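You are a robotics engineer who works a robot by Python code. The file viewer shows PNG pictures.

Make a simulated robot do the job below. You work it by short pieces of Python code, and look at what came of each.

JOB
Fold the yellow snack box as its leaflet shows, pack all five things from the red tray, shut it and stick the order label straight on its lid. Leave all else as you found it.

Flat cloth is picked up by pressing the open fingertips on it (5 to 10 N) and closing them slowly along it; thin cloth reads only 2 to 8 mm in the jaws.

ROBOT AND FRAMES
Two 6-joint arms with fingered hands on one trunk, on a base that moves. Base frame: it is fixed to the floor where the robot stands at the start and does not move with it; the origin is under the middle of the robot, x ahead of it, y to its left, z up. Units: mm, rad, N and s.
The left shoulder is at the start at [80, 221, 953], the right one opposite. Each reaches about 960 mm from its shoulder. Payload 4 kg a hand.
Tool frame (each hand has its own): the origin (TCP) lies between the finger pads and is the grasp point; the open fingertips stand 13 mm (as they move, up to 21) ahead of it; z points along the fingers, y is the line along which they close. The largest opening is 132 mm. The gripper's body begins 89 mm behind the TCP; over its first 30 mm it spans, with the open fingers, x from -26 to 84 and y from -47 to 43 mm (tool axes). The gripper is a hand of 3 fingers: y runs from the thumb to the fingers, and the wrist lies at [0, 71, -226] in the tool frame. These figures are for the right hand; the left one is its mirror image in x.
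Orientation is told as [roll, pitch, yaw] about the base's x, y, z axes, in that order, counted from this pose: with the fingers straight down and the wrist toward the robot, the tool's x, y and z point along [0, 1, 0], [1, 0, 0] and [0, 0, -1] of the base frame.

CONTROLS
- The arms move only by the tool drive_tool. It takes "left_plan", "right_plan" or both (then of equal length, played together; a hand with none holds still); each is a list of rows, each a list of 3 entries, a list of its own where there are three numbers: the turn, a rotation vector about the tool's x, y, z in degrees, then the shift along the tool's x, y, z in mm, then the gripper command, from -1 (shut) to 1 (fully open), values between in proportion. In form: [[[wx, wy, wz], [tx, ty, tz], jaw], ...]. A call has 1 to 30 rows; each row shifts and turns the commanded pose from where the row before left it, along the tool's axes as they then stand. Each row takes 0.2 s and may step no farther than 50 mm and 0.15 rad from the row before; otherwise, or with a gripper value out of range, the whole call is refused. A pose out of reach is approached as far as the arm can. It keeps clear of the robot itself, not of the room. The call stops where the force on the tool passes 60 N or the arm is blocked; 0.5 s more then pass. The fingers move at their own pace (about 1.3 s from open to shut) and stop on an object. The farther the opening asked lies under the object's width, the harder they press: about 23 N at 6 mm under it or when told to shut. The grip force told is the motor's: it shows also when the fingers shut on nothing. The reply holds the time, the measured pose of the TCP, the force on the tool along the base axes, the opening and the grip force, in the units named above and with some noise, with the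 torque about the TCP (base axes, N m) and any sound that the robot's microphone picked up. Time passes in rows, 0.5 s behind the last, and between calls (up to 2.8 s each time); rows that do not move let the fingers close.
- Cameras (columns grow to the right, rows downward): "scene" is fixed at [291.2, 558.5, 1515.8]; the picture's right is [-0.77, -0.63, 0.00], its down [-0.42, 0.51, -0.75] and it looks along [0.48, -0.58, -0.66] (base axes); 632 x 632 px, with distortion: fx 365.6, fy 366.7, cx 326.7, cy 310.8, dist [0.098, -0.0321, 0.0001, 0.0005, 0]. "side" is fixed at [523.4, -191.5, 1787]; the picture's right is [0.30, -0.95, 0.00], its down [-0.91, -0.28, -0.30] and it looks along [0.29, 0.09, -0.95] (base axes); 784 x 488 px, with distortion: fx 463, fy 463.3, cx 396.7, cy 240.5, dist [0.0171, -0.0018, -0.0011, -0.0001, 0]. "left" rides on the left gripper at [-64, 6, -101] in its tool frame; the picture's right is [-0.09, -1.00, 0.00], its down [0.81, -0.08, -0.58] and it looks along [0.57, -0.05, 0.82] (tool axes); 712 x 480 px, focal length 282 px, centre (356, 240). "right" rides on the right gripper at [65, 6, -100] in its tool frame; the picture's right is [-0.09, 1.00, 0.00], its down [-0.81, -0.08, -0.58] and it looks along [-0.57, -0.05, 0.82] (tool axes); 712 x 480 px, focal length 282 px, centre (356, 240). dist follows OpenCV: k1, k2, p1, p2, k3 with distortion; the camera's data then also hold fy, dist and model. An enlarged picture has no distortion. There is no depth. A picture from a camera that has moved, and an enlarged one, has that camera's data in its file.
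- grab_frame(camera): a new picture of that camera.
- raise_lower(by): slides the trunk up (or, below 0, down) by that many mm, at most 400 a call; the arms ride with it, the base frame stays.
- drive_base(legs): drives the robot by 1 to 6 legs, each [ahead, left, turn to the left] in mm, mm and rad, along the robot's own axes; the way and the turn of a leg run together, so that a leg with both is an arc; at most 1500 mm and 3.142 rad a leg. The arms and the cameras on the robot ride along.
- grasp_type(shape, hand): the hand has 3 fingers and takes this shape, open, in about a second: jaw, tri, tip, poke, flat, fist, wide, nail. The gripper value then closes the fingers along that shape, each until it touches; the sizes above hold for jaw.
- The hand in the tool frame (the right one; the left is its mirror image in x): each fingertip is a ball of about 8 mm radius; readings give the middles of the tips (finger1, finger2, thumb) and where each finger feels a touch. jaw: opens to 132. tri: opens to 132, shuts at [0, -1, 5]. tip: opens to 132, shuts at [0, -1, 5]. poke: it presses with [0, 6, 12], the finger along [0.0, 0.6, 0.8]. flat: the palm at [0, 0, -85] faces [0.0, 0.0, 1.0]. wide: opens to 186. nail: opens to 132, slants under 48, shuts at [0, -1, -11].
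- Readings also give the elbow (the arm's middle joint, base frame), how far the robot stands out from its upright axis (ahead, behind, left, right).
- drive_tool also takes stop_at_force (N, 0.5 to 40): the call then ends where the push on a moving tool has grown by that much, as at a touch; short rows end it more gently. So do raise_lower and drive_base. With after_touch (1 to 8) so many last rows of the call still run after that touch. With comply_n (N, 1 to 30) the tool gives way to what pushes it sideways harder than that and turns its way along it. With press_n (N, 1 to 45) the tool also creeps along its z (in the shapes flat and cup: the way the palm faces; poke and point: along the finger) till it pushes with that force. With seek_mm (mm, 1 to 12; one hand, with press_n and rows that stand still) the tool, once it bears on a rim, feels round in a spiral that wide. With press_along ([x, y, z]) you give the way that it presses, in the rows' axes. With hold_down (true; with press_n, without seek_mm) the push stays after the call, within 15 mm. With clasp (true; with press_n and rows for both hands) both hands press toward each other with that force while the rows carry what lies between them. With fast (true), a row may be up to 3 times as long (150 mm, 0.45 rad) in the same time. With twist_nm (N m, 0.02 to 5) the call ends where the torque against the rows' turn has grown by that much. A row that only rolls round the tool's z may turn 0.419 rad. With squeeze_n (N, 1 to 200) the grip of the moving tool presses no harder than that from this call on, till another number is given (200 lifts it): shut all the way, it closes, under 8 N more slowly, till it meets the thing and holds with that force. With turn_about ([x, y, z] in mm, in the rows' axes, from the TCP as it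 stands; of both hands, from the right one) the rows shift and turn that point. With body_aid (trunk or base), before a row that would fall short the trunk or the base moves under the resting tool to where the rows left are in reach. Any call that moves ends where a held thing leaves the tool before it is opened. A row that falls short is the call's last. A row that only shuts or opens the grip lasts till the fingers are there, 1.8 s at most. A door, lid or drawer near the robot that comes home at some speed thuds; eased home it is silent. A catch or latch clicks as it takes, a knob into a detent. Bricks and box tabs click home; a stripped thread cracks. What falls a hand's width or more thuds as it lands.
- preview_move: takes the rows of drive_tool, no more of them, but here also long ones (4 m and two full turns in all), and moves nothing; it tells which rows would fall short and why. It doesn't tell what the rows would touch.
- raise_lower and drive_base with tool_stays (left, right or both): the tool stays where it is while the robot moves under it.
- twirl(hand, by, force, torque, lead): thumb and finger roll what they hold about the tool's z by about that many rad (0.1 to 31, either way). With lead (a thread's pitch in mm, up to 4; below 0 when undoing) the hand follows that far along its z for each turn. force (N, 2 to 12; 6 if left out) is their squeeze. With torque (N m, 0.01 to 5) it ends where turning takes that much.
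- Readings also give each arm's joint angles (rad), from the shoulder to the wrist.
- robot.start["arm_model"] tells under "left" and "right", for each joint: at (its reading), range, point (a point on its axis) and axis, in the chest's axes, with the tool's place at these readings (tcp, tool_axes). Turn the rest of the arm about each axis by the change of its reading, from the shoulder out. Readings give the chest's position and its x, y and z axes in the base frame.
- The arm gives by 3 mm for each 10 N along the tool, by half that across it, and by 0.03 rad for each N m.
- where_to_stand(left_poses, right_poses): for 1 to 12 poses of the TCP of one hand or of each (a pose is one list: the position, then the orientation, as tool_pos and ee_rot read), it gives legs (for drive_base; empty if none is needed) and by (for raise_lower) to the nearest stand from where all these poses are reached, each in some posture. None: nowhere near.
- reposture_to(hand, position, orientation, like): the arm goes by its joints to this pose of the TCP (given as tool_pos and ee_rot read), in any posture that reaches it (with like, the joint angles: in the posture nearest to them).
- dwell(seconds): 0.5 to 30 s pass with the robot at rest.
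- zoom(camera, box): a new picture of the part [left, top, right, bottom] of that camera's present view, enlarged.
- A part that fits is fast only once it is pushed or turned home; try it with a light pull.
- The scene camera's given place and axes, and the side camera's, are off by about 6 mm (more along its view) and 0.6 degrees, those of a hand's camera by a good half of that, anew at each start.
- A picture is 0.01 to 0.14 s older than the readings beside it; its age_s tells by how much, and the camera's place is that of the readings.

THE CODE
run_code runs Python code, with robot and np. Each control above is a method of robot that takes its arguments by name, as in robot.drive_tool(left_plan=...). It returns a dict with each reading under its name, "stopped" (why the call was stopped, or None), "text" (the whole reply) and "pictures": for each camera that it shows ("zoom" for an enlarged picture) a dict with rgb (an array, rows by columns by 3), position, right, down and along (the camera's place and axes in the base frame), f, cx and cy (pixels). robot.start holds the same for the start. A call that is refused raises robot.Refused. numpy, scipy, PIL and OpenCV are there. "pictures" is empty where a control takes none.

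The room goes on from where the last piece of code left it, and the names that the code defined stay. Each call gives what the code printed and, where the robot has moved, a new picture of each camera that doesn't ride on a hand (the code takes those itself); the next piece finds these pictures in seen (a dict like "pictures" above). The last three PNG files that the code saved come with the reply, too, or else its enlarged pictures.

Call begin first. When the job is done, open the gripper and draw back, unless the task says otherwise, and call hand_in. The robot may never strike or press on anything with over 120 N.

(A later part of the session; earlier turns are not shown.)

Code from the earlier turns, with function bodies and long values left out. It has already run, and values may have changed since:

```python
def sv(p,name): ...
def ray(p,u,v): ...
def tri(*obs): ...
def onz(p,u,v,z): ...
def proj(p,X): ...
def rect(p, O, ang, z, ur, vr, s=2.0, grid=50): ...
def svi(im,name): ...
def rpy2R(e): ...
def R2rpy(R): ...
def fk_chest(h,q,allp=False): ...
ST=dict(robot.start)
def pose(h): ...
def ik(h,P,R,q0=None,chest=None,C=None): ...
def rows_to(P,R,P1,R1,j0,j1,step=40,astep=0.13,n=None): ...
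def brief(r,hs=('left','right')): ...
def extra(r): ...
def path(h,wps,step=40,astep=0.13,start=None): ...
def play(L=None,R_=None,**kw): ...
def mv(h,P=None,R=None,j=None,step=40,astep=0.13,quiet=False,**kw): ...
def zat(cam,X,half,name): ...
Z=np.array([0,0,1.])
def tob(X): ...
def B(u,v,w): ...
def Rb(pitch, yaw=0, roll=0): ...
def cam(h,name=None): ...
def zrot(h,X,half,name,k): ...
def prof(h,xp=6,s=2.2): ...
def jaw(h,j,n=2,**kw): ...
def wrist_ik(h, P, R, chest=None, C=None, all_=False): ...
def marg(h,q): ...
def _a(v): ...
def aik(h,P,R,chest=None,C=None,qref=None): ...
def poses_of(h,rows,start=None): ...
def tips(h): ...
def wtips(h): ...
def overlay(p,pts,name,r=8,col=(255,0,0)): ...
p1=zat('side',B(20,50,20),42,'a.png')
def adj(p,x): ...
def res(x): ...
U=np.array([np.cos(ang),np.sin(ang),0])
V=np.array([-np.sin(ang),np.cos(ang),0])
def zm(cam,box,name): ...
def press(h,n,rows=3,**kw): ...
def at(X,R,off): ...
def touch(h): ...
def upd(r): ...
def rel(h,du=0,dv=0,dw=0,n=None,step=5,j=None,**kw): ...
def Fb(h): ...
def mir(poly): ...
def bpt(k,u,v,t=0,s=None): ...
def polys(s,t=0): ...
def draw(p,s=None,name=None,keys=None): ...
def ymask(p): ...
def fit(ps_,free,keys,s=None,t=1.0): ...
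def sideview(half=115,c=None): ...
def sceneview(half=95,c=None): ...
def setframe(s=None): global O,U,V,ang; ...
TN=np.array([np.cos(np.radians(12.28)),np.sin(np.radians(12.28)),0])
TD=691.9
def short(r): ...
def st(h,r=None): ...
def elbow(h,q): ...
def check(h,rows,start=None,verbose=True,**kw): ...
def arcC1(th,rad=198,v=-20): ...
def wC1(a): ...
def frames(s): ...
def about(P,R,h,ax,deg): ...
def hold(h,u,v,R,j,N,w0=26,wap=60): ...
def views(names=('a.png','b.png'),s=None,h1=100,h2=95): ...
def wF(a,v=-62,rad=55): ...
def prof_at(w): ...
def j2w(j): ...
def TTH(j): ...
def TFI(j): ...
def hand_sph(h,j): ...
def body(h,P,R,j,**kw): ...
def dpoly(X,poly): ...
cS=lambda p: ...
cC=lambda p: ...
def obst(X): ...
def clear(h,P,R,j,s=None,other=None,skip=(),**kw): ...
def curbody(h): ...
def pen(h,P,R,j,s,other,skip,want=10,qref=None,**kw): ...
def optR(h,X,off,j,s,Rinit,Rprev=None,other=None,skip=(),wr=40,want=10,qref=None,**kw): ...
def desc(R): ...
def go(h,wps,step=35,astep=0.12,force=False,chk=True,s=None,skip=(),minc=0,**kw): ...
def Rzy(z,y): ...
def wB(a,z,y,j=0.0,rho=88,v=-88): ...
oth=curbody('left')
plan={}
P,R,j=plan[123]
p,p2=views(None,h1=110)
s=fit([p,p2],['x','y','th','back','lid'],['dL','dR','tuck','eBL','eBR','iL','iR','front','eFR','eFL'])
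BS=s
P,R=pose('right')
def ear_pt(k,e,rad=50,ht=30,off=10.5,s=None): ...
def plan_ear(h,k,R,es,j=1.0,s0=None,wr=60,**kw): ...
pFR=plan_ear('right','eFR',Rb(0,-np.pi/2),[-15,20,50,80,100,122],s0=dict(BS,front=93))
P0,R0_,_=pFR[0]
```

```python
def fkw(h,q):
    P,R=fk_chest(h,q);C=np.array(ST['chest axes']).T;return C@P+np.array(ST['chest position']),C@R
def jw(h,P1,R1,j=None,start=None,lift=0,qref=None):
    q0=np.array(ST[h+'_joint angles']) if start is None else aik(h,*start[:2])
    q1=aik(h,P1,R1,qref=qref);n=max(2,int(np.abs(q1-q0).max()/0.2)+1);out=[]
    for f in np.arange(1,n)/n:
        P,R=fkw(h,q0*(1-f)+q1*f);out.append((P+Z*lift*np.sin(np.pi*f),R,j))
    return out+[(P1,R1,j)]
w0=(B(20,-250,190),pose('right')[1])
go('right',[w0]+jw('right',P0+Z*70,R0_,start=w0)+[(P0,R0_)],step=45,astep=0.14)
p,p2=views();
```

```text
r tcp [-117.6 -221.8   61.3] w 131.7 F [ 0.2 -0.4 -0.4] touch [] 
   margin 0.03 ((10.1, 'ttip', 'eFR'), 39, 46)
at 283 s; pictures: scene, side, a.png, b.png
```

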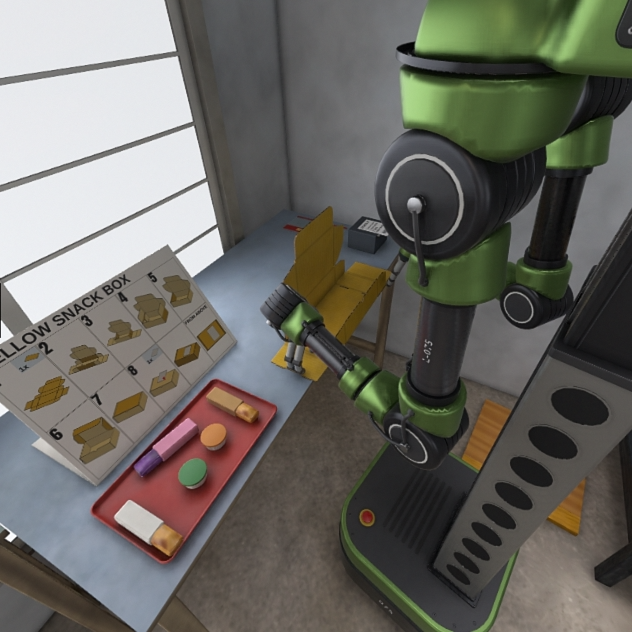

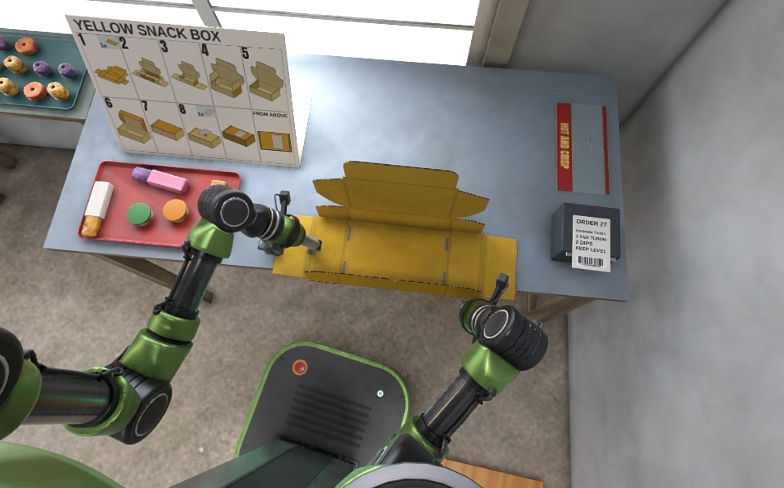

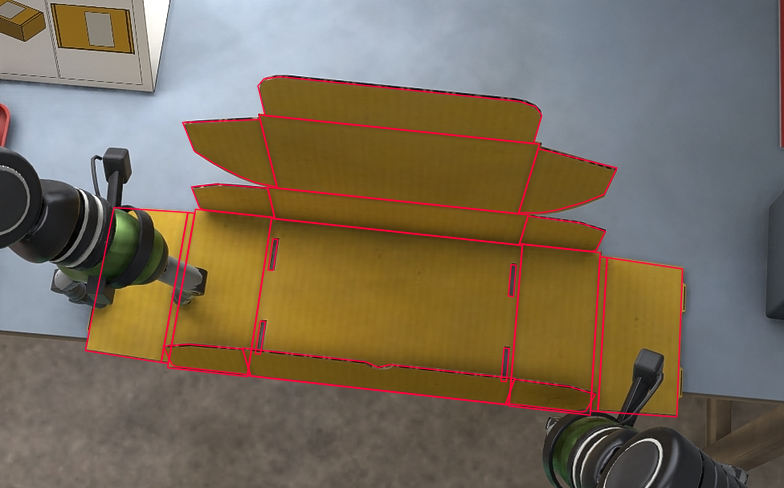

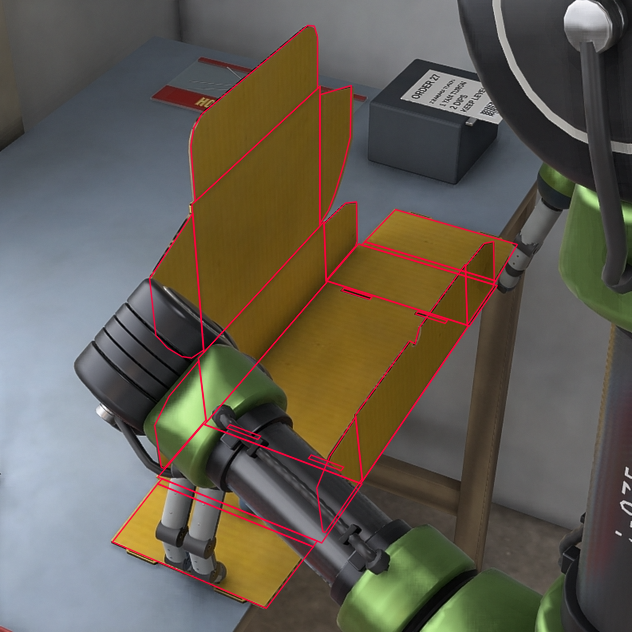

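```python
go('right',pFR[1:4],step=8,chk=False)
BS.update(eFR=80,front=93);p,p2=views();draw(cam('right'),name='c.png');
```

```text
r tcp [ -47.3 -204.5   38.2] w 131.3 F [-0.4 -1.  -0.5] touch [None, None, [-25.3, -123.4, 29.8]] 
   margin 0.25 None
at 286 s; pictures: scene, side, a.png, b.png, c.png
```

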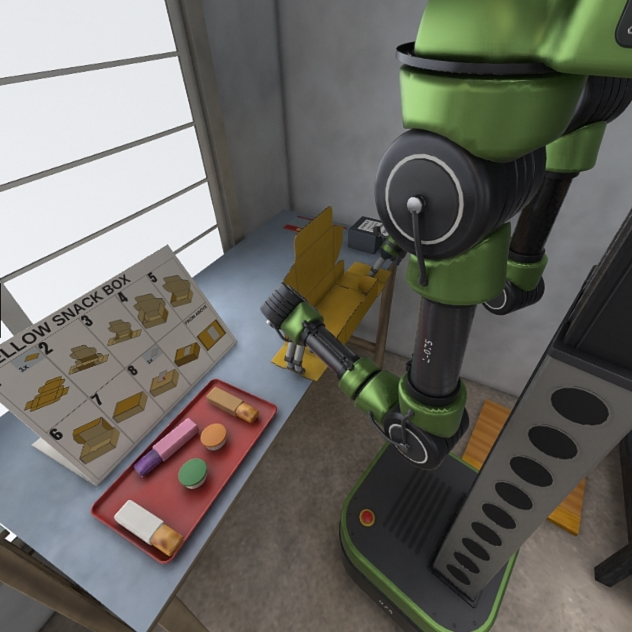

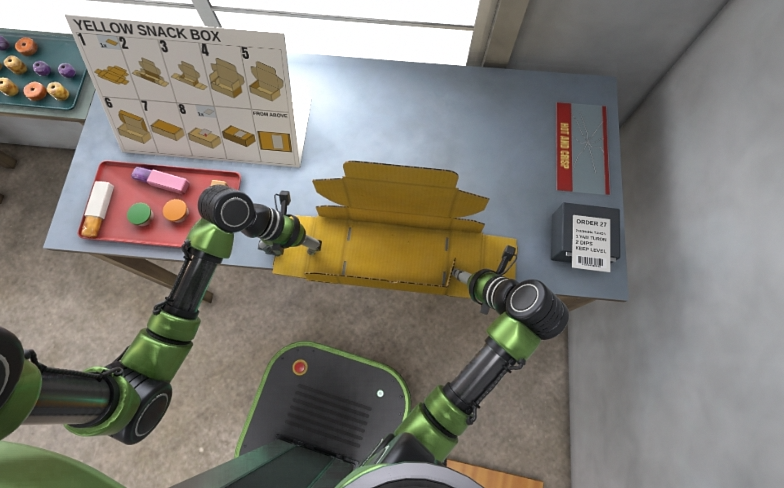

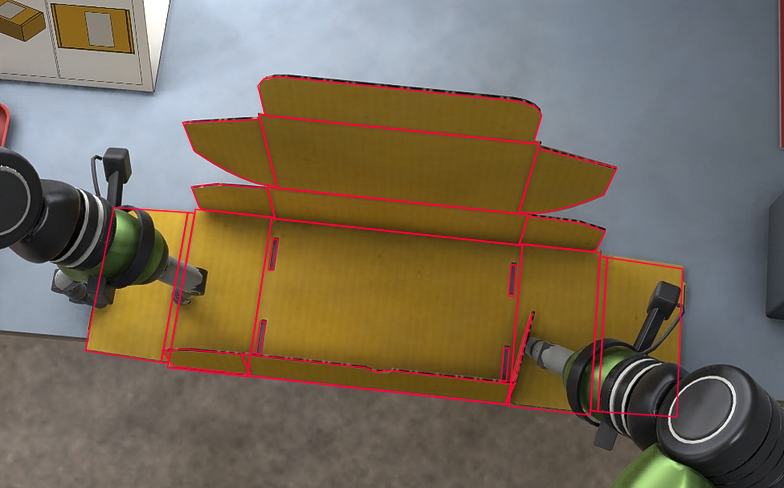

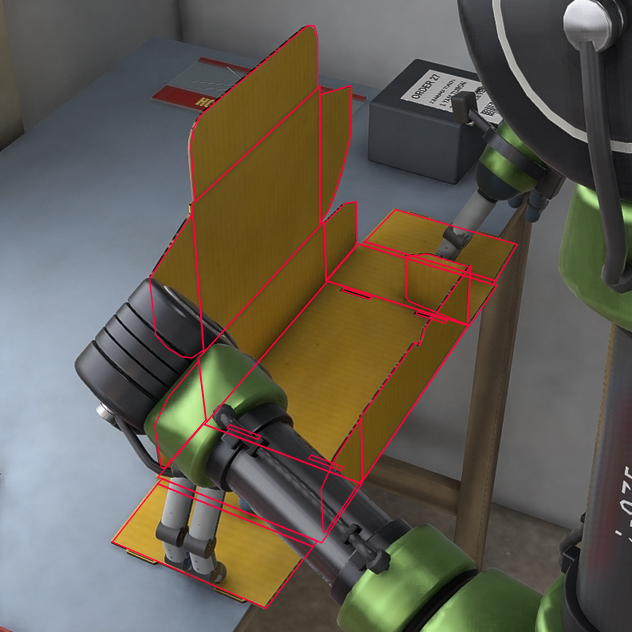

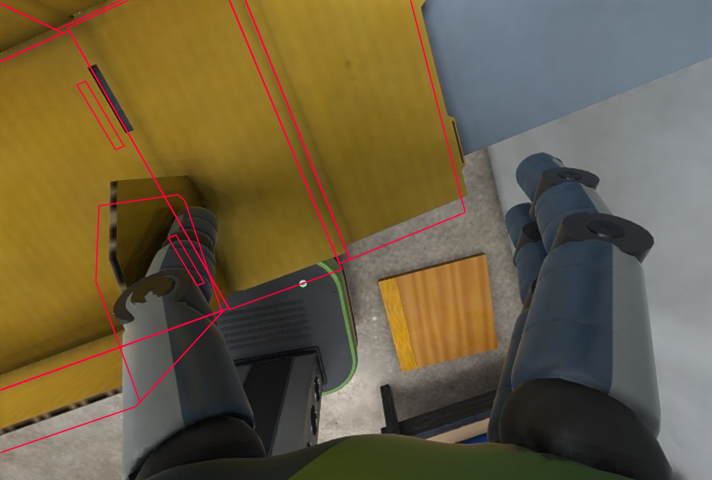

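```python
def corner_view(k,name=None,s=None,half=42):
    su=-1 if k[1]=='F' else 1;sv_=1 if k[2]=='L' else -1
    p=zat('side',B(su*20,sv_*110,50),half,None);return p
go('right',pFR[4:],step=8,chk=False);r=upd(robot.dwell(seconds=4))
p=corner_view('eFR');draw(p,dict(BS,eFR=122),'a.png',keys=['base','front'])
go('right',[pFR[4],pFR[3],pFR[2]],step=10,chk=False);r=upd(robot.dwell(seconds=0.5))
p=corner_view('eFR');draw(p,dict(BS,eFR=90),'b.png',keys=['base','front','eFR'])
```

```text
r tcp [ -60.6 -157.7   10.5] w 131.2 F [ 0.2  0.1 -0.8] touch [None, None, [-20.3, -83.6, 24.3]] 
   margin 0.24 None
r tcp [ -64.4 -219.2   52.5] w 131.8 F [-0.5  0.5  0.6] touch [] 
   margin 0.25 None
at 295 s; pictures: scene, side, a.png, b.png
```

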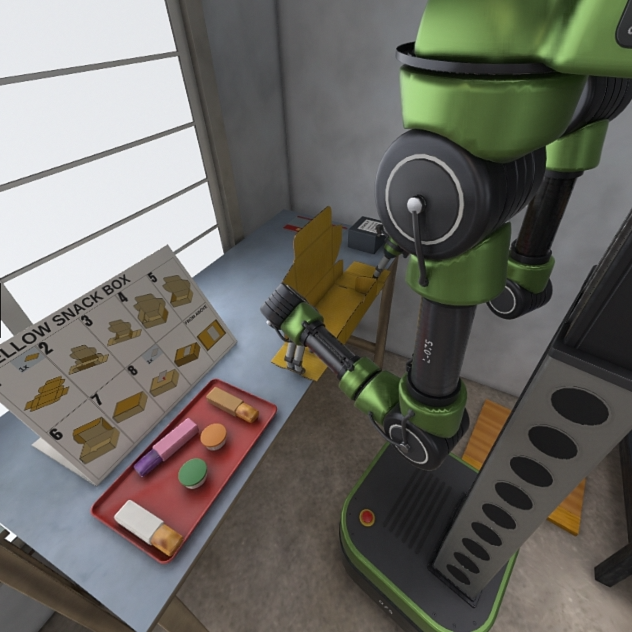

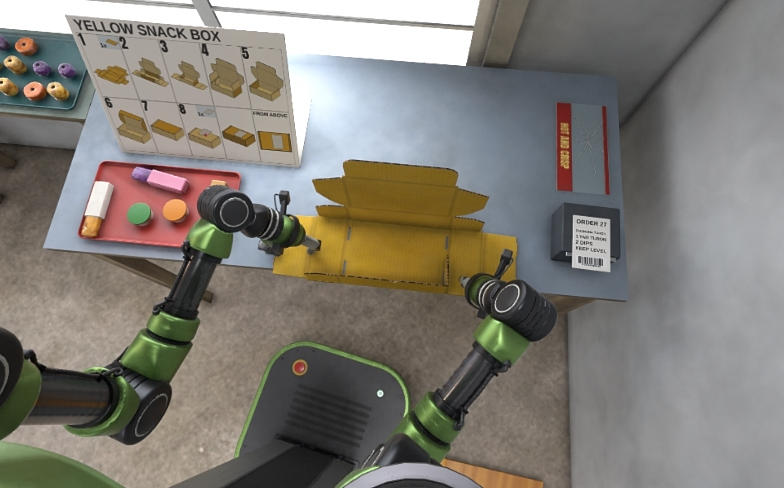

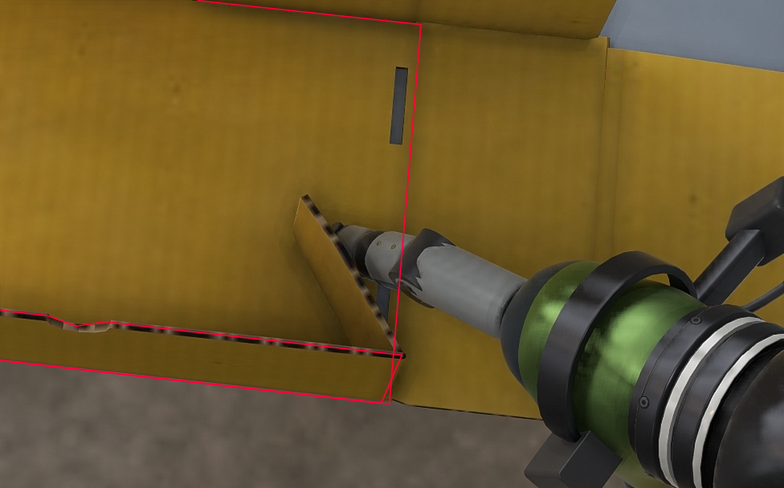

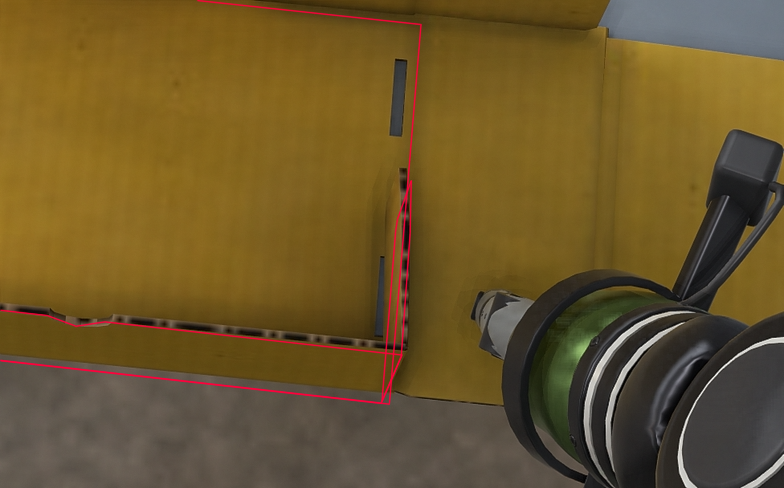

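```python
BS.update(eFR=92,front=93)
ALLK=['dL','dR','tuck','eBL','eBR','iL','iR','front','eFL','slot0','slot1','slot2']
p,p2=views(None,h1=110);BS=fit([p,p2],['x','y','th','back','front'],ALLK);setframe()
pBR=plan_ear('right','eBR',Rzy([-0.05,0.04,-1],[-0.5,-0.87,0]),[-18,10,35,60,80,100,118],ht=33)
P,R=pose('right');P0,R0_,_=pBR[0]
go('right',[(P+Z*40-V*30,R),(B(20,-265,110),R0_),(P0-V*30+Z*70,R0_),(P0-V*30,R0_),(P0,R0_)],step=25)
p,p2=views();
```

```text
{'x': 783.2, 'y': -105.7, 'th': 11.6, 'back': 87.1, 'front': 90.6} inl 0.74
-18 0 z[-0.05  0.05 -1.  ] y[-0.5  -0.87 -0.02] [ 0.32  0.3   0.    1.45  0.74 -1.76  1.74] [(8.9, 'tmid', 'eBR'), (10.0, 'tprox', 'eBR'), (16.0, 'palm', 'dR')]
10 7 z[-0.13  0.14 -0.98] y[-0.66 -0.75 -0.02] [ 0.37  0.25  0.    1.52  0.75 -1.76  1.95] [(-2.3, 'tmid', 'eBR'), (6.3, 'tprox', 'eBR'), (20.6, 'ftip', 'table')]
35 0 z[-0.1   0.13 -0.99] y[-0.68 -0.73 -0.02] [ 0.39  0.17  0.    1.64  0.75 -1.76  1.96] [(1.2, 'tmid', 'eBR'), (9.1, 'tprox', 'eBR'), (21.0, 'ftip', 'table')]
60 0 z[-0.09  0.12 -0.99] y[-0.69 -0.72 -0.03] [ 0.39  0.1   0.    1.73  0.75 -1.76  1.98] [(3.0, 'tmid', 'eBR'), (12.7, 'tprox', 'eBR'), (18.8, 'ftip', 'iR')]
80 0 z[-0.09  0.12 -0.99] y[-0.69 -0.72 -0.03] [ 0.37  0.05  0.    1.78  0.75 -1.75  2.  ] [(4.2, 'tmid', 'eBR'), (15.1, 'tprox', 'eBR'), (19.3, 'ftip', 'iR')]
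100 0 z[-0.09  0.12 -0.99] y[-0.69 -0.72 -0.03] [ 0.34  0.02  0.    1.81  0.75 -1.73  2.02] [(4.9, 'tmid', 'eBR'), (16.3, 'tprox', 'eBR'), (18.2, 'tmid', 'eFR')]
118 0 z[-0.09  0.12 -0.99] y[-0.69 -0.72 -0.03] [ 0.3   0.01  0.    1.83  0.74 -1.71  2.05] [(5.1, 'tmid', 'eBR'), (16.1, 'tprox', 'eBR'), (17.9, 'tmid', 'eFR')]
right margin 0.01 jump 0.12 elbow 221 (5, [0.45, 0.22, 0.0, 1.78, 0.75, -2.0, 1.72])
Traceback (most recent call last):
  File "code61", line 7, in <module>
    go('right',[(P+Z*40-V*30,R),(B(20,-265,110),R0_),(P0-V*30+Z*70,R0_),(P0-V*30,R0_),(P0,R0_)],step=25)
    ~~^^^^^^^^^^^^^^^^^^^^^^^^^^^^^^^^^^^^^^^^^^^^^^^^^^^^^^^^^^^^^^^^^^^^^^^^^^^^^^^^^^^^^^^^^^^^^^^^^^
  File "code46", line 11, in go
    check(h,rows);raise Exception(f'not run: margin {m} worst {worst}')
                  ^^^^^^^^^^^^^^^^^^^^^^^^^^^^^^^^^^^^^^^^^^^^^^^^^^^^^
Exception: not run: margin 0.005559723401158401 worst ((7.1, 'fmid', 'disp'), 10, 14)
at 295 s; pictures: 314_zoom.png, 315_zoom.png
```

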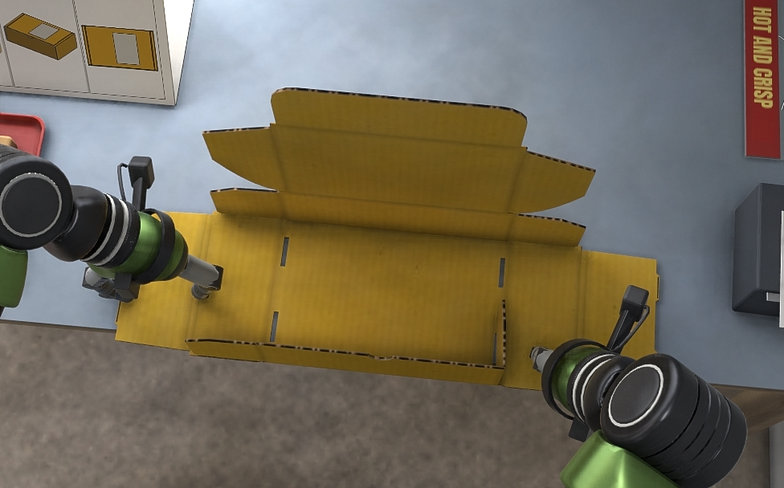

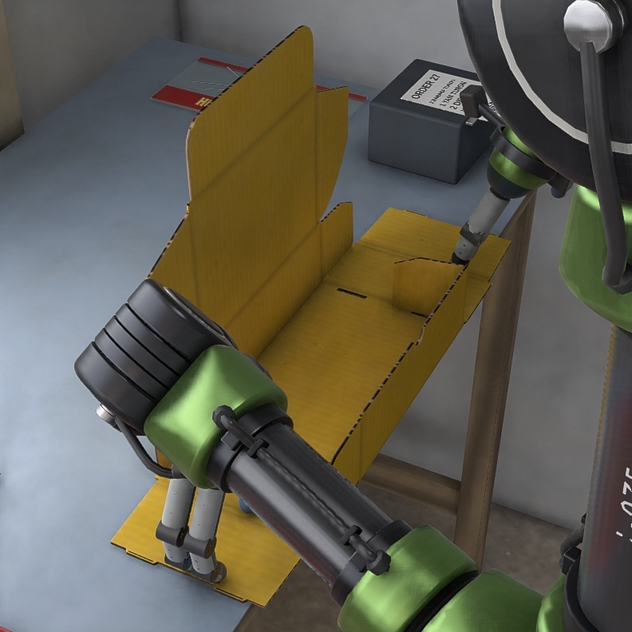

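```python
Rq=Rzy([-0.05,0.05,-1],[-0.75,-0.66,0.0]);T=TTH(1)
go('right',[(P+Z*15-V*10,R),(at(B(20,-195,55),Rq,T),Rq),(at(B(100,-203,45),Rq,T),Rq),(at(B(102,-160,36),Rq,T),Rq)],step=25)
go('right',pBR[1:5],step=8,chk=False)
p=corner_view('eBR');draw(p,dict(BS,eBR=80),'a.png',keys=['base','back','eBR']);
```

```text
r tcp [  46.1 -214.3   39.8] w 131.8 F [ 0.  -0.3 -0.4] touch [] 
   margin 0.20 ((8.3, 'tmid', 'eBR'), 13, 14)
r tcp [ -23.3 -184.6   38.6] w 131.8 F [ 0.7 -0.9  1. ] touch [None, None, [29.7, -119.7, 32.5]] 
   margin 0.24 None
at 302 s; pictures: scene, side, a.png
```

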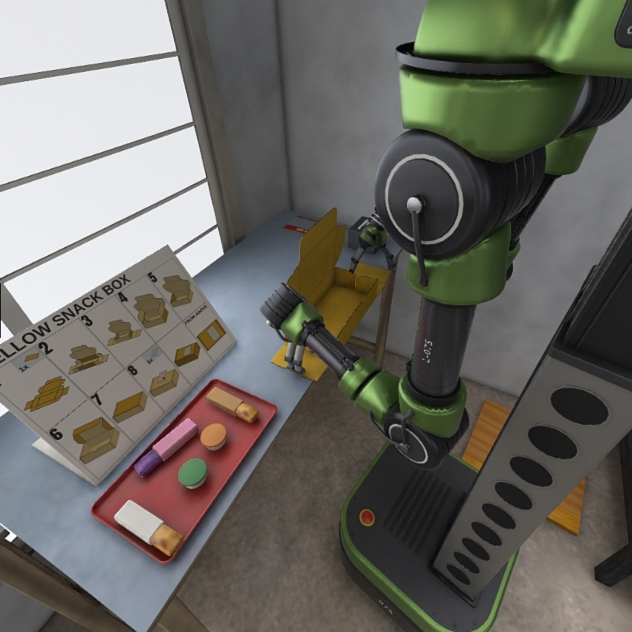

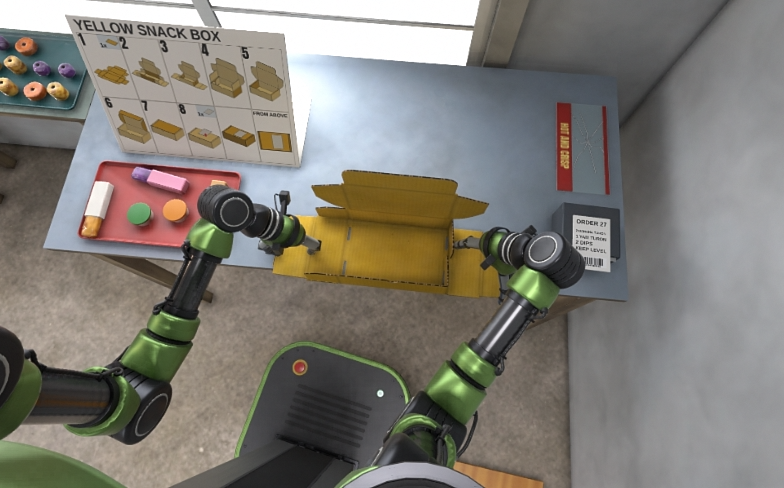

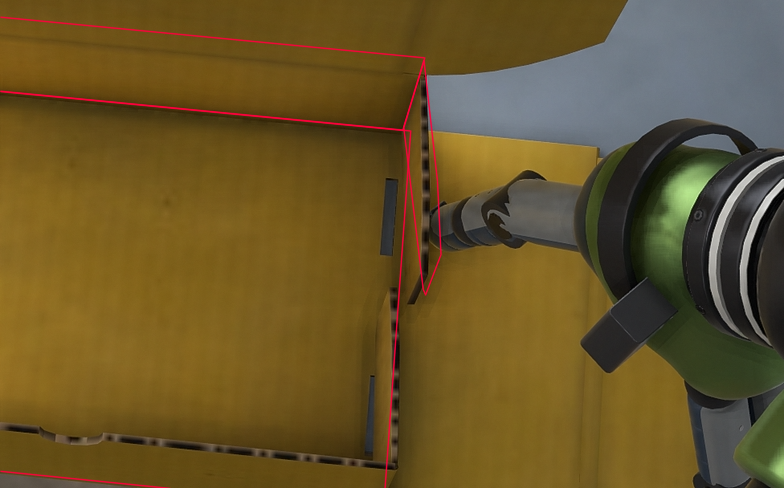

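```python
go('right',pBR[5:],step=8,chk=False);r=upd(robot.dwell(seconds=4))
p=corner_view('eBR');draw(p,dict(BS,eBR=118),'a.png',keys=['base','back','eBR'])
go('right',[pBR[5],pBR[4],pBR[3]],step=10,chk=False);r=rel('right',dv=-25,dw=5,step=15);r=upd(robot.dwell(seconds=0.5))
p=corner_view('eBR');draw(p,dict(BS,eBR=90),'b.png',keys=['base','back']);
```

```text
r tcp [ -26.3 -152.5   36.9] w 131.8 F [-0.4 -0.9  0.7] touch [None, None, [27.3, -86.7, 29.4]] 
   margin 0.27 None
r tcp [ -13.  -200.2   40.6] w 131.8 F [ 0.  -0.4  0.1] touch [] 
   margin 0.25 None
at 310 s; pictures: scene, side, a.png, b.png
```

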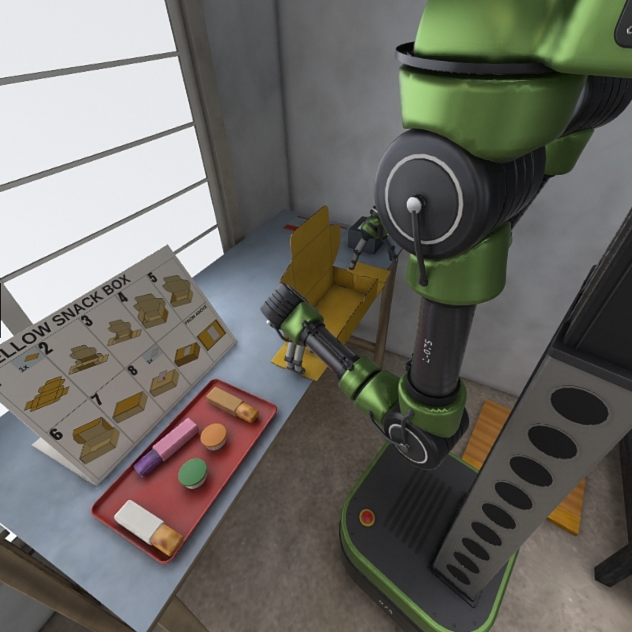

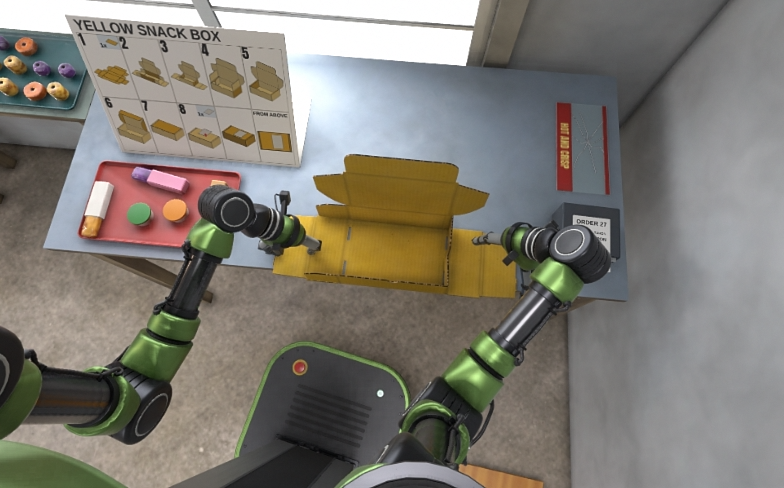

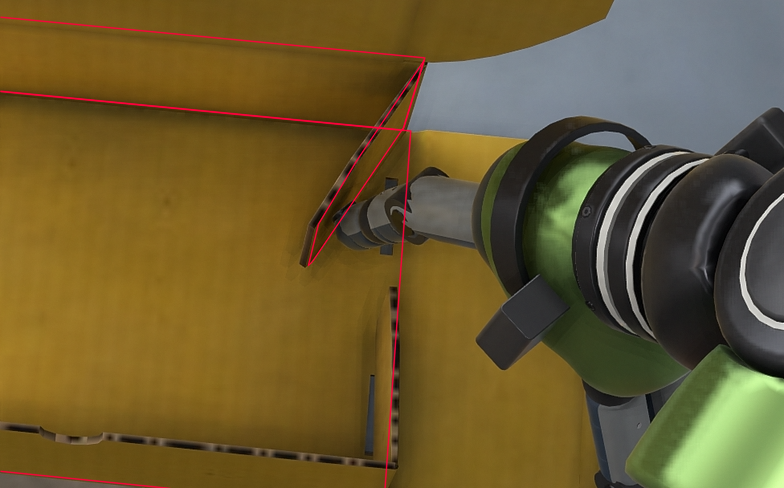

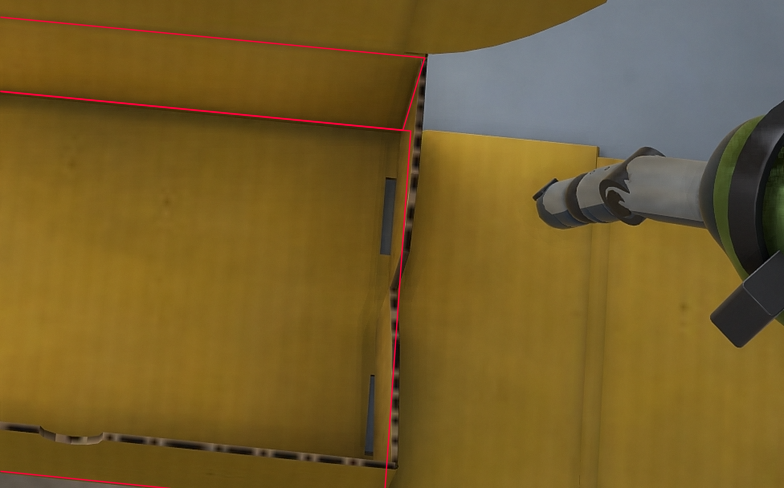

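```python
BS.update(eBR=90,back=86)
go('right',[(B(-5,-219,42),Rb(0,-np.pi/2-0.15),-0.17)],step=20)
hold('right',-5,-219,Rb(0,-np.pi/2-0.15),-0.17,25,wap=36)
rel('left',dw=20,step=10)
p,p2=views(None,h1=110);ALLK=['dL','dR','tuck','eBL','iL','iR','front','eFL','slot0','slot1','slot2'];BS=fit([p,p2],['x','y','th','back','front'],ALLK);setframe();draw(p,name='a.png')
pFL=plan_ear('left','eFL',Rb(0,np.pi/2),[-18,10,35,60,80,100,118],ht=33)
pBL=plan_ear('left','eBL',Rzy([-0.05,-0.04,-1],[-0.6,0.8,0]),[-18,10,35,60,80,100,118],ht=33,s0=dict(BS,eFL=90))
```

```text
right margin -0.03 jump 0.09 elbow 314 (5, [0.37, 0.16, 0.0, 1.66, 0.72, -2.04, 1.42])
Traceback (most recent call last):
  File "code64", line 3, in <module>
    go('right',[(B(-5,-219,42),Rb(0,-np.pi/2-0.15),-0.17)],step=20)
    ~~^^^^^^^^^^^^^^^^^^^^^^^^^^^^^^^^^^^^^^^^^^^^^^^^^^^^^^^^^^^^^
  File "code46", line 11, in go
    check(h,rows);raise Exception(f'not run: margin {m} worst {worst}')
                  ^^^^^^^^^^^^^^^^^^^^^^^^^^^^^^^^^^^^^^^^^^^^^^^^^^^^^
Exception: not run: margin -0.027984031795868614 worst ((25.2, 'ttip', 'oR'), 5, 6)
at 310 s; pictures: none, as the robot has not moved
```

```python
rel('left',dw=22,step=8)
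r=upd(robot.raise_lower(by=60,tool_stays='both'));print(ST['chest position'])
RH=Rb(0,-np.pi/2-0.3)
go('right',[(B(0,-217,42),RH,-0.17)],step=20)
hold('right',0,-217,RH,-0.17,25,wap=36)
p,p2=views(None,h1=110);ALLK=['dL','dR','tuck','eBL','iL','iR','front','eFL','slot0','slot1','slot2'];BS=fit([p,p2],['x','y','th','back','front'],ALLK);setframe();draw(p,name='a.png')
pFL=plan_ear('left','eFL',Rb(0,np.pi/2),[-18,10,35,60,80,100,118],ht=33)
pBL=plan_ear('left','eBL',Rzy([-0.05,-0.04,-1],[-0.6,0.8,0]),[-18,10,35,60,80,100,118],ht=33,s0=dict(BS,eFL=90))
```

```text
[338.4, -14.1, 1438.8]
r tcp [   1.1 -217.4   43.1] w 54.6 F [0.  0.  0.5] touch [] 
   margin 0.19 ((24.9, 'ftip', 'iR'), 0, 5)
right margin 0.20 jump 0.03 elbow 310 (0, [0.37, 0.13, 0.0, 1.52, 0.69, -1.81, 1.42])
r tcp [  -1.5 -216.4   15.4] w 54.9 F [-4.2  0.5 25.9] touch [[-2.3, -254.2, 1.3], [-24.0, -246.5, 1.3], [7.9, -179.2, 0.1]] 
{'x': 782.7, 'y': -105.7, 'th': 11.5, 'back': 84.9, 'front': 90.5} inl 0.73
-18 0 z[ 0.  0. -1.] y[0. 1. 0.] [-0.18 -0.45  0.    2.07  0.66 -1.38  1.9 ] [(14.4, 'tmid', 'eFL'), (16.5, 'tprox', 'eFL'), (30.0, 'ttip', 'oL')]
10 0 z[ 0.  0. -1.] y[0. 1. 0.] [-0.12 -0.39  0.    2.03  0.67 -1.43  1.86] [(1.1, 'tmid', 'eFL'), (8.7, 'tprox', 'eFL'), (21.6, 'ttip', 'oL')]
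35 0 z[ 0.  0. -1.] y[0. 1. 0.] [-0.11 -0.33  0.    1.99  0.67 -1.45  1.86] [(2.7, 'tmid', 'eFL'), (11.6, 'tprox', 'eFL'), (21.4, 'ttip', 'oL')]
60 0 z[ 0.  0. -1.] y[0. 1. 0.] [-0.13 -0.27  0.    1.94  0.66 -1.44  1.89] [(3.8, 'tmid', 'eFL'), (13.5, 'tprox', 'eFL'), (21.3, 'ttip', 'oL')]
80 0 z[ 0.  0. -1.] y[0. 1. 0.] [-0.17 -0.24  0.    1.91  0.65 -1.43  1.92] [(4.2, 'tmid', 'eFL'), (13.8, 'tprox', 'eFL'), (21.2, 'ttip', 'oL')]
100 0 z[ 0.  0. -1.] y[0. 1. 0.] [-0.22 -0.21  0.    1.89  0.64 -1.4   1.96] [(4.2, 'tmid', 'eFL'), (13.0, 'tprox', 'eFL'), (21.1, 'ttip', 'base')]
118 0 z[ 0.  0. -1.] y[0. 1. 0.] [-0.27 -0.2   0.    1.88  0.63 -1.37  2.01] [(3.8, 'tmid', 'eFL'), (11.5, 'tprox', 'eFL'), (21.2, 'ttip', 'base')]
-18 0 z[-0.06 -0.08 -1.  ] y[-0.59  0.81 -0.03] [-0.07 -0.11  0.    1.77  0.53 -1.16  2.41] [(6.9, 'tmid', 'eBL'), (8.0, 'tprox', 'eBL'), (16.5, 'palm', 'dL')]
10 2 z[-0.2  -0.12 -0.97] y[-0.55  0.84  0.01] [-0.   -0.08  0.    1.75  0.64 -1.33  2.39] [(-0.6, 'tmid', 'eBL'), (7.6, 'tprox', 'eBL'), (21.6, 'ttip', 'oL')]
35 0 z[-0.2  -0.12 -0.97] y[-0.55  0.84  0.01] [-0.03 -0.14  0.    1.81  0.63 -1.32  2.41] [(2.4, 'tmid', 'eBL'), (11.4, 'tprox', 'eBL'), (23.3, 'ttip', 'oL')]
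60 0 z[-0.2  -0.12 -0.97] y[-0.55  0.84  0.01] [-0.08 -0.17  0.    1.85  0.61 -1.29  2.46] [(4.0, 'tmid', 'eBL'), (14.7, 'tprox', 'eBL'), (24.9, 'ttip', 'oL')]
80 0 z[-0.2  -0.12 -0.97] y[-0.55  0.84  0.01] [-0.13 -0.19  0.    1.86  0.59 -1.26  2.51] [(4.8, 'tmid', 'eBL'), (16.1, 'tprox', 'eBL'), (25.2, 'ftip', 'iL')]
100 0 z[-0.2  -0.12 -0.97] y[-0.55  0.84  0.01] [-0.19 -0.18  0.    1.86  0.57 -1.23  2.56] [(5.1, 'tmid', 'eBL'), (16.0, 'tprox', 'eBL'), (21.2, 'ttip', 'eFL')]
118 0 z[-0.2  -0.12 -0.97] y[-0.55  0.84  0.01] [-0.23 -0.16  0.    1.84  0.55 -1.21  2.59] [(4.8, 'tmid', 'eBL'), (14.8, 'tprox', 'eBL'), (23.2, 'tmid', 'eFL')]
at 320 s; pictures: scene, side, a.png
```

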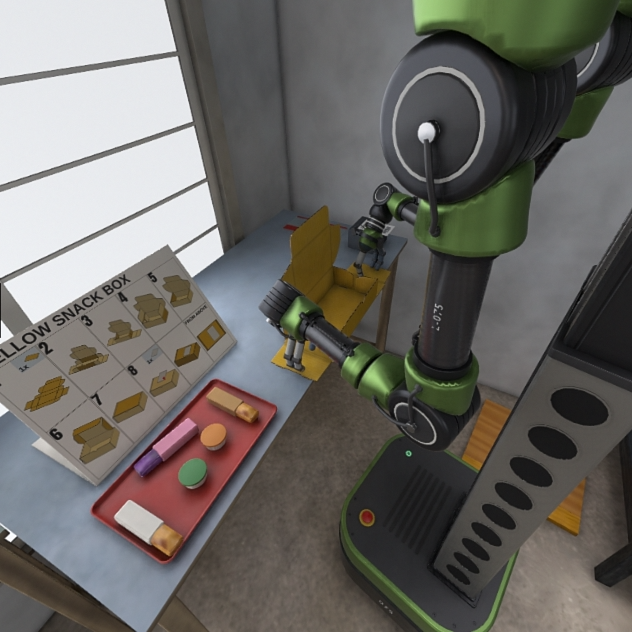

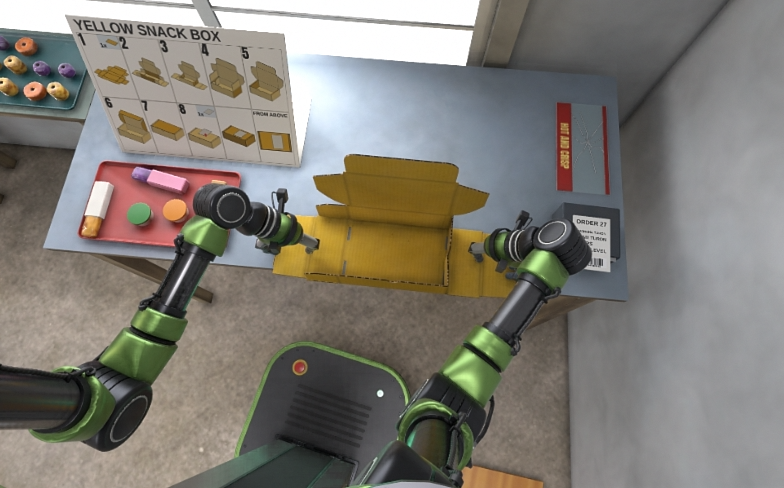

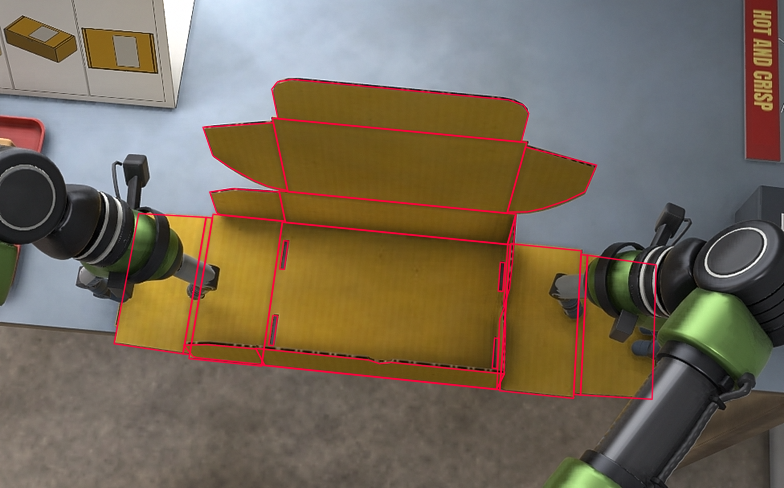

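```python
R=pFL[0][1];T=TTH(1)
go('left',[(at(B(-10,203,48),R,T),R,1.0),(at(B(-100,203,45),R,T),R),pFL[0]],step=25)
go('left',pFL[1:],step=8,chk=False);r=upd(robot.dwell(seconds=4))
p=corner_view('eFL');draw(p,dict(BS,eFL=118),'a.png',keys=['base','front','eFL'])
go('left',[pFL[5],pFL[4],pFL[3]],step=10,chk=False);r=rel('left',dv=45,dw=8,step=15);r=upd(robot.dwell(seconds=0.5))
p=corner_view('eFL');draw(p,dict(BS,eFL=90),'b.png',keys=['base','front','eFL']);
```

```text
l tcp [-96.9 231.4  40.6] w 132.2 F [ 0.5 -0.5  0.1] touch [] 
   margin 0.40 ((11.7, 'ttip', 'eFL'), 5, 9)
l tcp [-24.8 173.4  36.4] w 132.0 F [ 0.2  0.4 -0.2] touch [None, None, [-29.7, 90.3, 27.0]] 
   margin 0.51 None
l tcp [-36.7 220.5  37.3] w 131.8 F [-0.4 -0.1  0.5] touch [] 
   margin 0.56 None
at 335 s; pictures: scene, side, a.png, b.png
```

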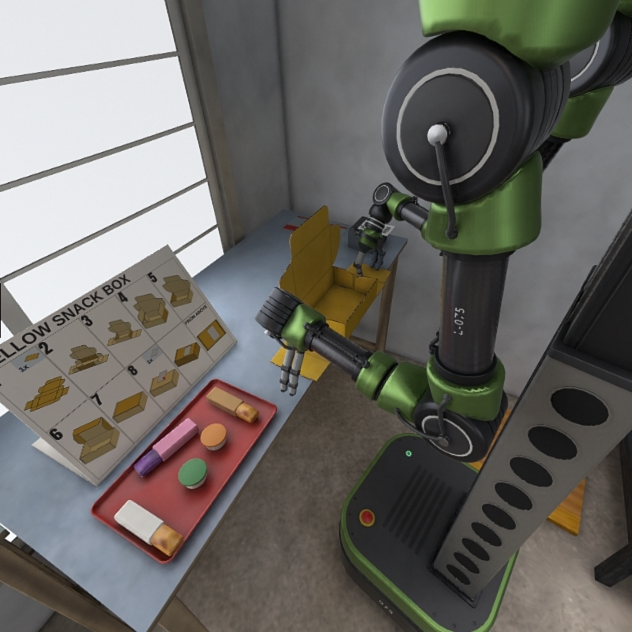

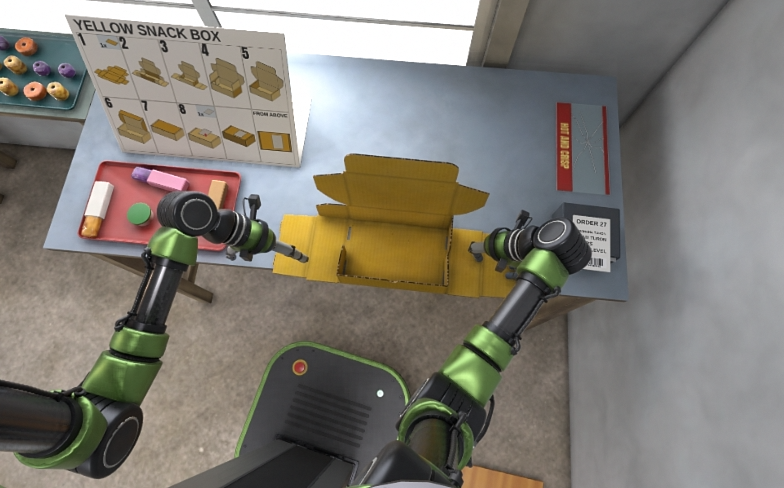

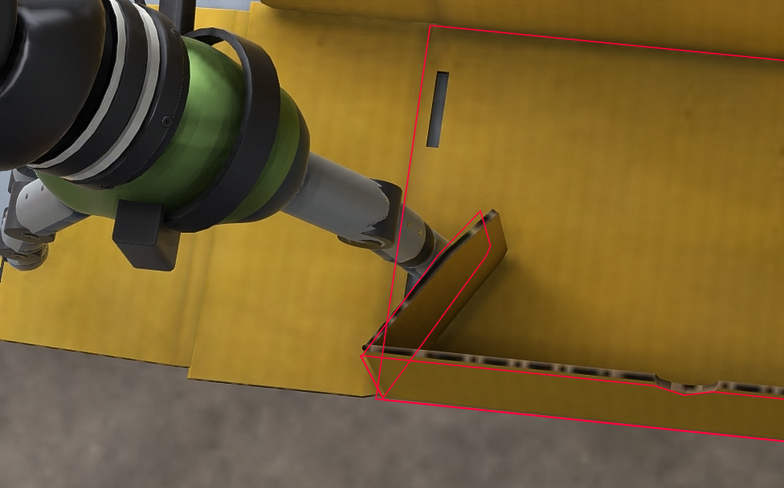

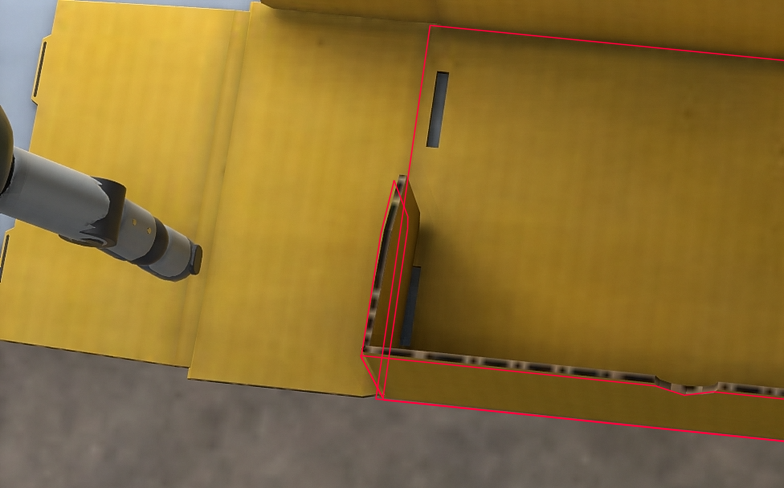

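```python
BS.update(eFL=92)
Rq=pBL[0][1]
go('left',[(at(B(20,200,50),Rq,T),Rq),(at(B(102,203,45),Rq,T),Rq),pBL[0]],step=25)
X,_=ear_pt('eBL',116,ht=33);last=(at(X,pBL[-1][1],T),pBL[-1][1],1.0)
go('left',pBL[1:-1]+[last],step=8,chk=False);r=upd(robot.dwell(seconds=4))
p=corner_view('eBL');draw(p,dict(BS,eBL=118),'a.png',keys=['base','back','eBL'])
go('left',[pBL[5],pBL[4],pBL[3]],step=10,chk=False);r=rel('left',dv=55,dw=8,du=-20,step=15);r=upd(robot.dwell(seconds=0.5))
p=corner_view('eBL');draw(p,dict(BS,eBL=90),'b.png',keys=['base','back']);
```

```text
l tcp [ 58.1 215.3  33.6] w 131.8 F [-0.  -0.2  0. ] touch [] 
   margin 0.51 ((6.9, 'tmid', 'eBL'), 11, 12)
l tcp [-14.1 164.   41.6] w 131.4 F [0.  0.1 0.7] touch [None, None, [26.6, 90.2, 32.9]] 
   margin 0.41 None
l tcp [  2.1 208.5  44.2] w 131.3 F [ 0.5 -0.1 -0.5] touch [] 
   margin 0.43 None
at 350 s; pictures: scene, side, a.png, b.png
```

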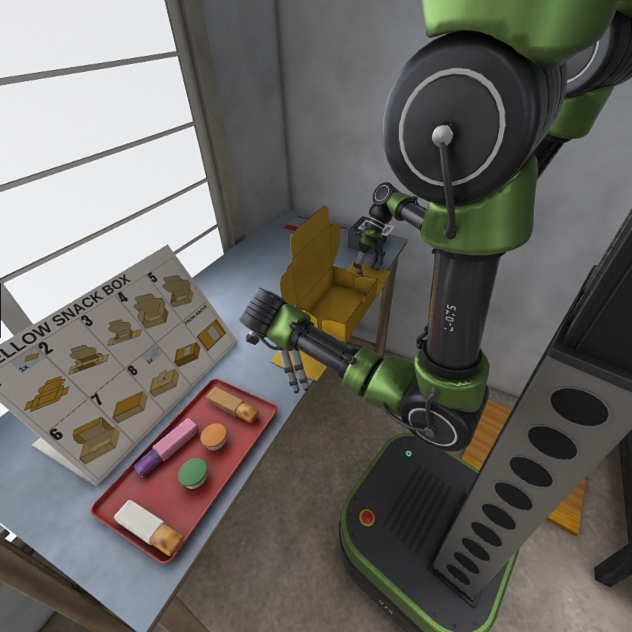

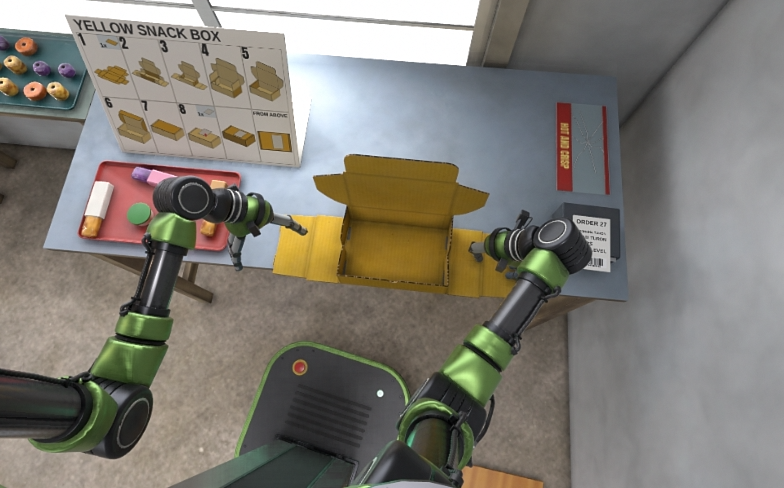

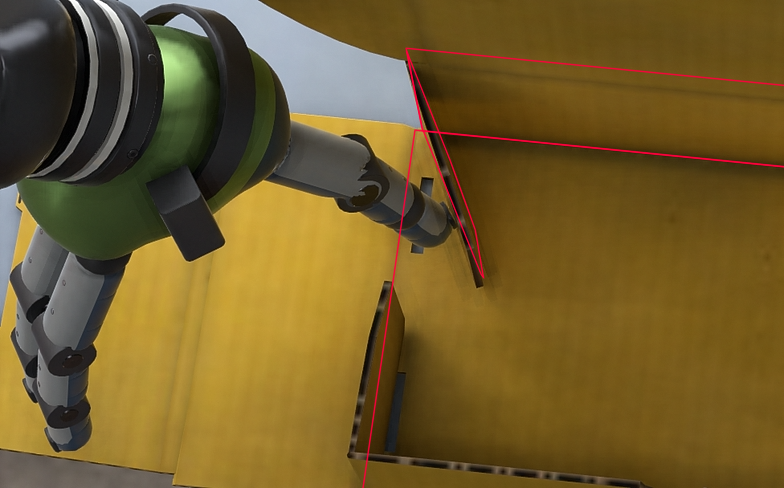

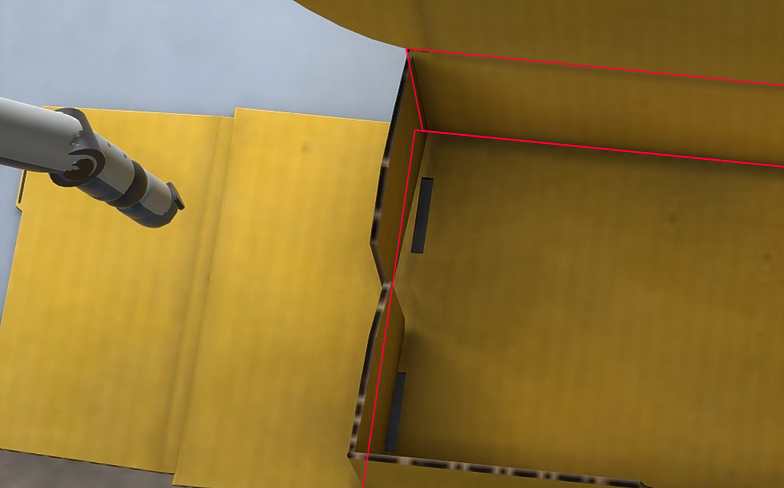

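```python
BS.update(eBL=87)
rel('right',dw=20,step=8)
RH=Rzy([0,0.05,-1],[-0.25,-1,0])
go('right',[(B(-20,-217,105),RH),(B(-15,-38,105),RH),(B(-12,-38,50),RH)],step=30)
RH=Rb(0,-np.pi/2-0.25)
hold('right',-12,-38,RH,-0.17,25,wap=40)
p,p2=views(None,h1=110);ALLK=['dL','dR','tuck','iL','iR','oL','oR','front'];BS=fit([p,p2],['x','y','th','back','front'],ALLK);setframe();draw(p,name='a.png')
print('table edge u at v=235:',TD-B(0,235,0)@TN)
j=0.0;oth=curbody('right');Rs=Rb(-1.25,-0.6)
def side_pt(sd,A,Bc,Cc,r,u,off=10.5,s=None):
    s=dict(BS if s is None else s);s['o'+sd]=A;s['s'+sd]=Bc;s['i'+sd]=Cc
    return bpt('i'+sd,u,(1 if sd=='L' else -1)*(193+r),-off,s),s
p1=[]
for A in (-6,10,25,45,65,80,90):
    X,s=side_pt('L',A,2*(A>0),2*(A>0),47,-60 if A<20 else -45);s['oL']=max(A,0);P=at(X,Rs,TTH(j));p1.append((P,Rs,j))
    print(A,aik('left',P,Rs),elbow('left',aik('left',P,Rs)),clear('left',P,Rs,j,s,other=oth,skip=[('ttip','iL')])[:3])
```

```text
right margin -0.02 jump 0.08 elbow 249 (2, [0.42, 0.12, 0.0, 1.72, 0.78, -2.03, 1.5])
Traceback (most recent call last):
  File "code68", line 5, in <module>
    go('right',[(B(-20,-217,105),RH),(B(-15,-38,105),RH),(B(-12,-38,50),RH)],step=30)
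    ~~^^^^^^^^^^^^^^^^^^^^^^^^^^^^^^^^^^^^^^^^^^^^^^^^^^^^^^^^^^^^^^^^^^^^^^^^^^^^^^^
  File "code46", line 11, in go
    check(h,rows);raise Exception(f'not run: margin {m} worst {worst}')
                  ^^^^^^^^^^^^^^^^^^^^^^^^^^^^^^^^^^^^^^^^^^^^^^^^^^^^^
Exception: not run: margin -0.01924722388636191 worst ((5.5, 'fmid', 'eFR'), 10, 11)
at 351 s; pictures: scene, side
```

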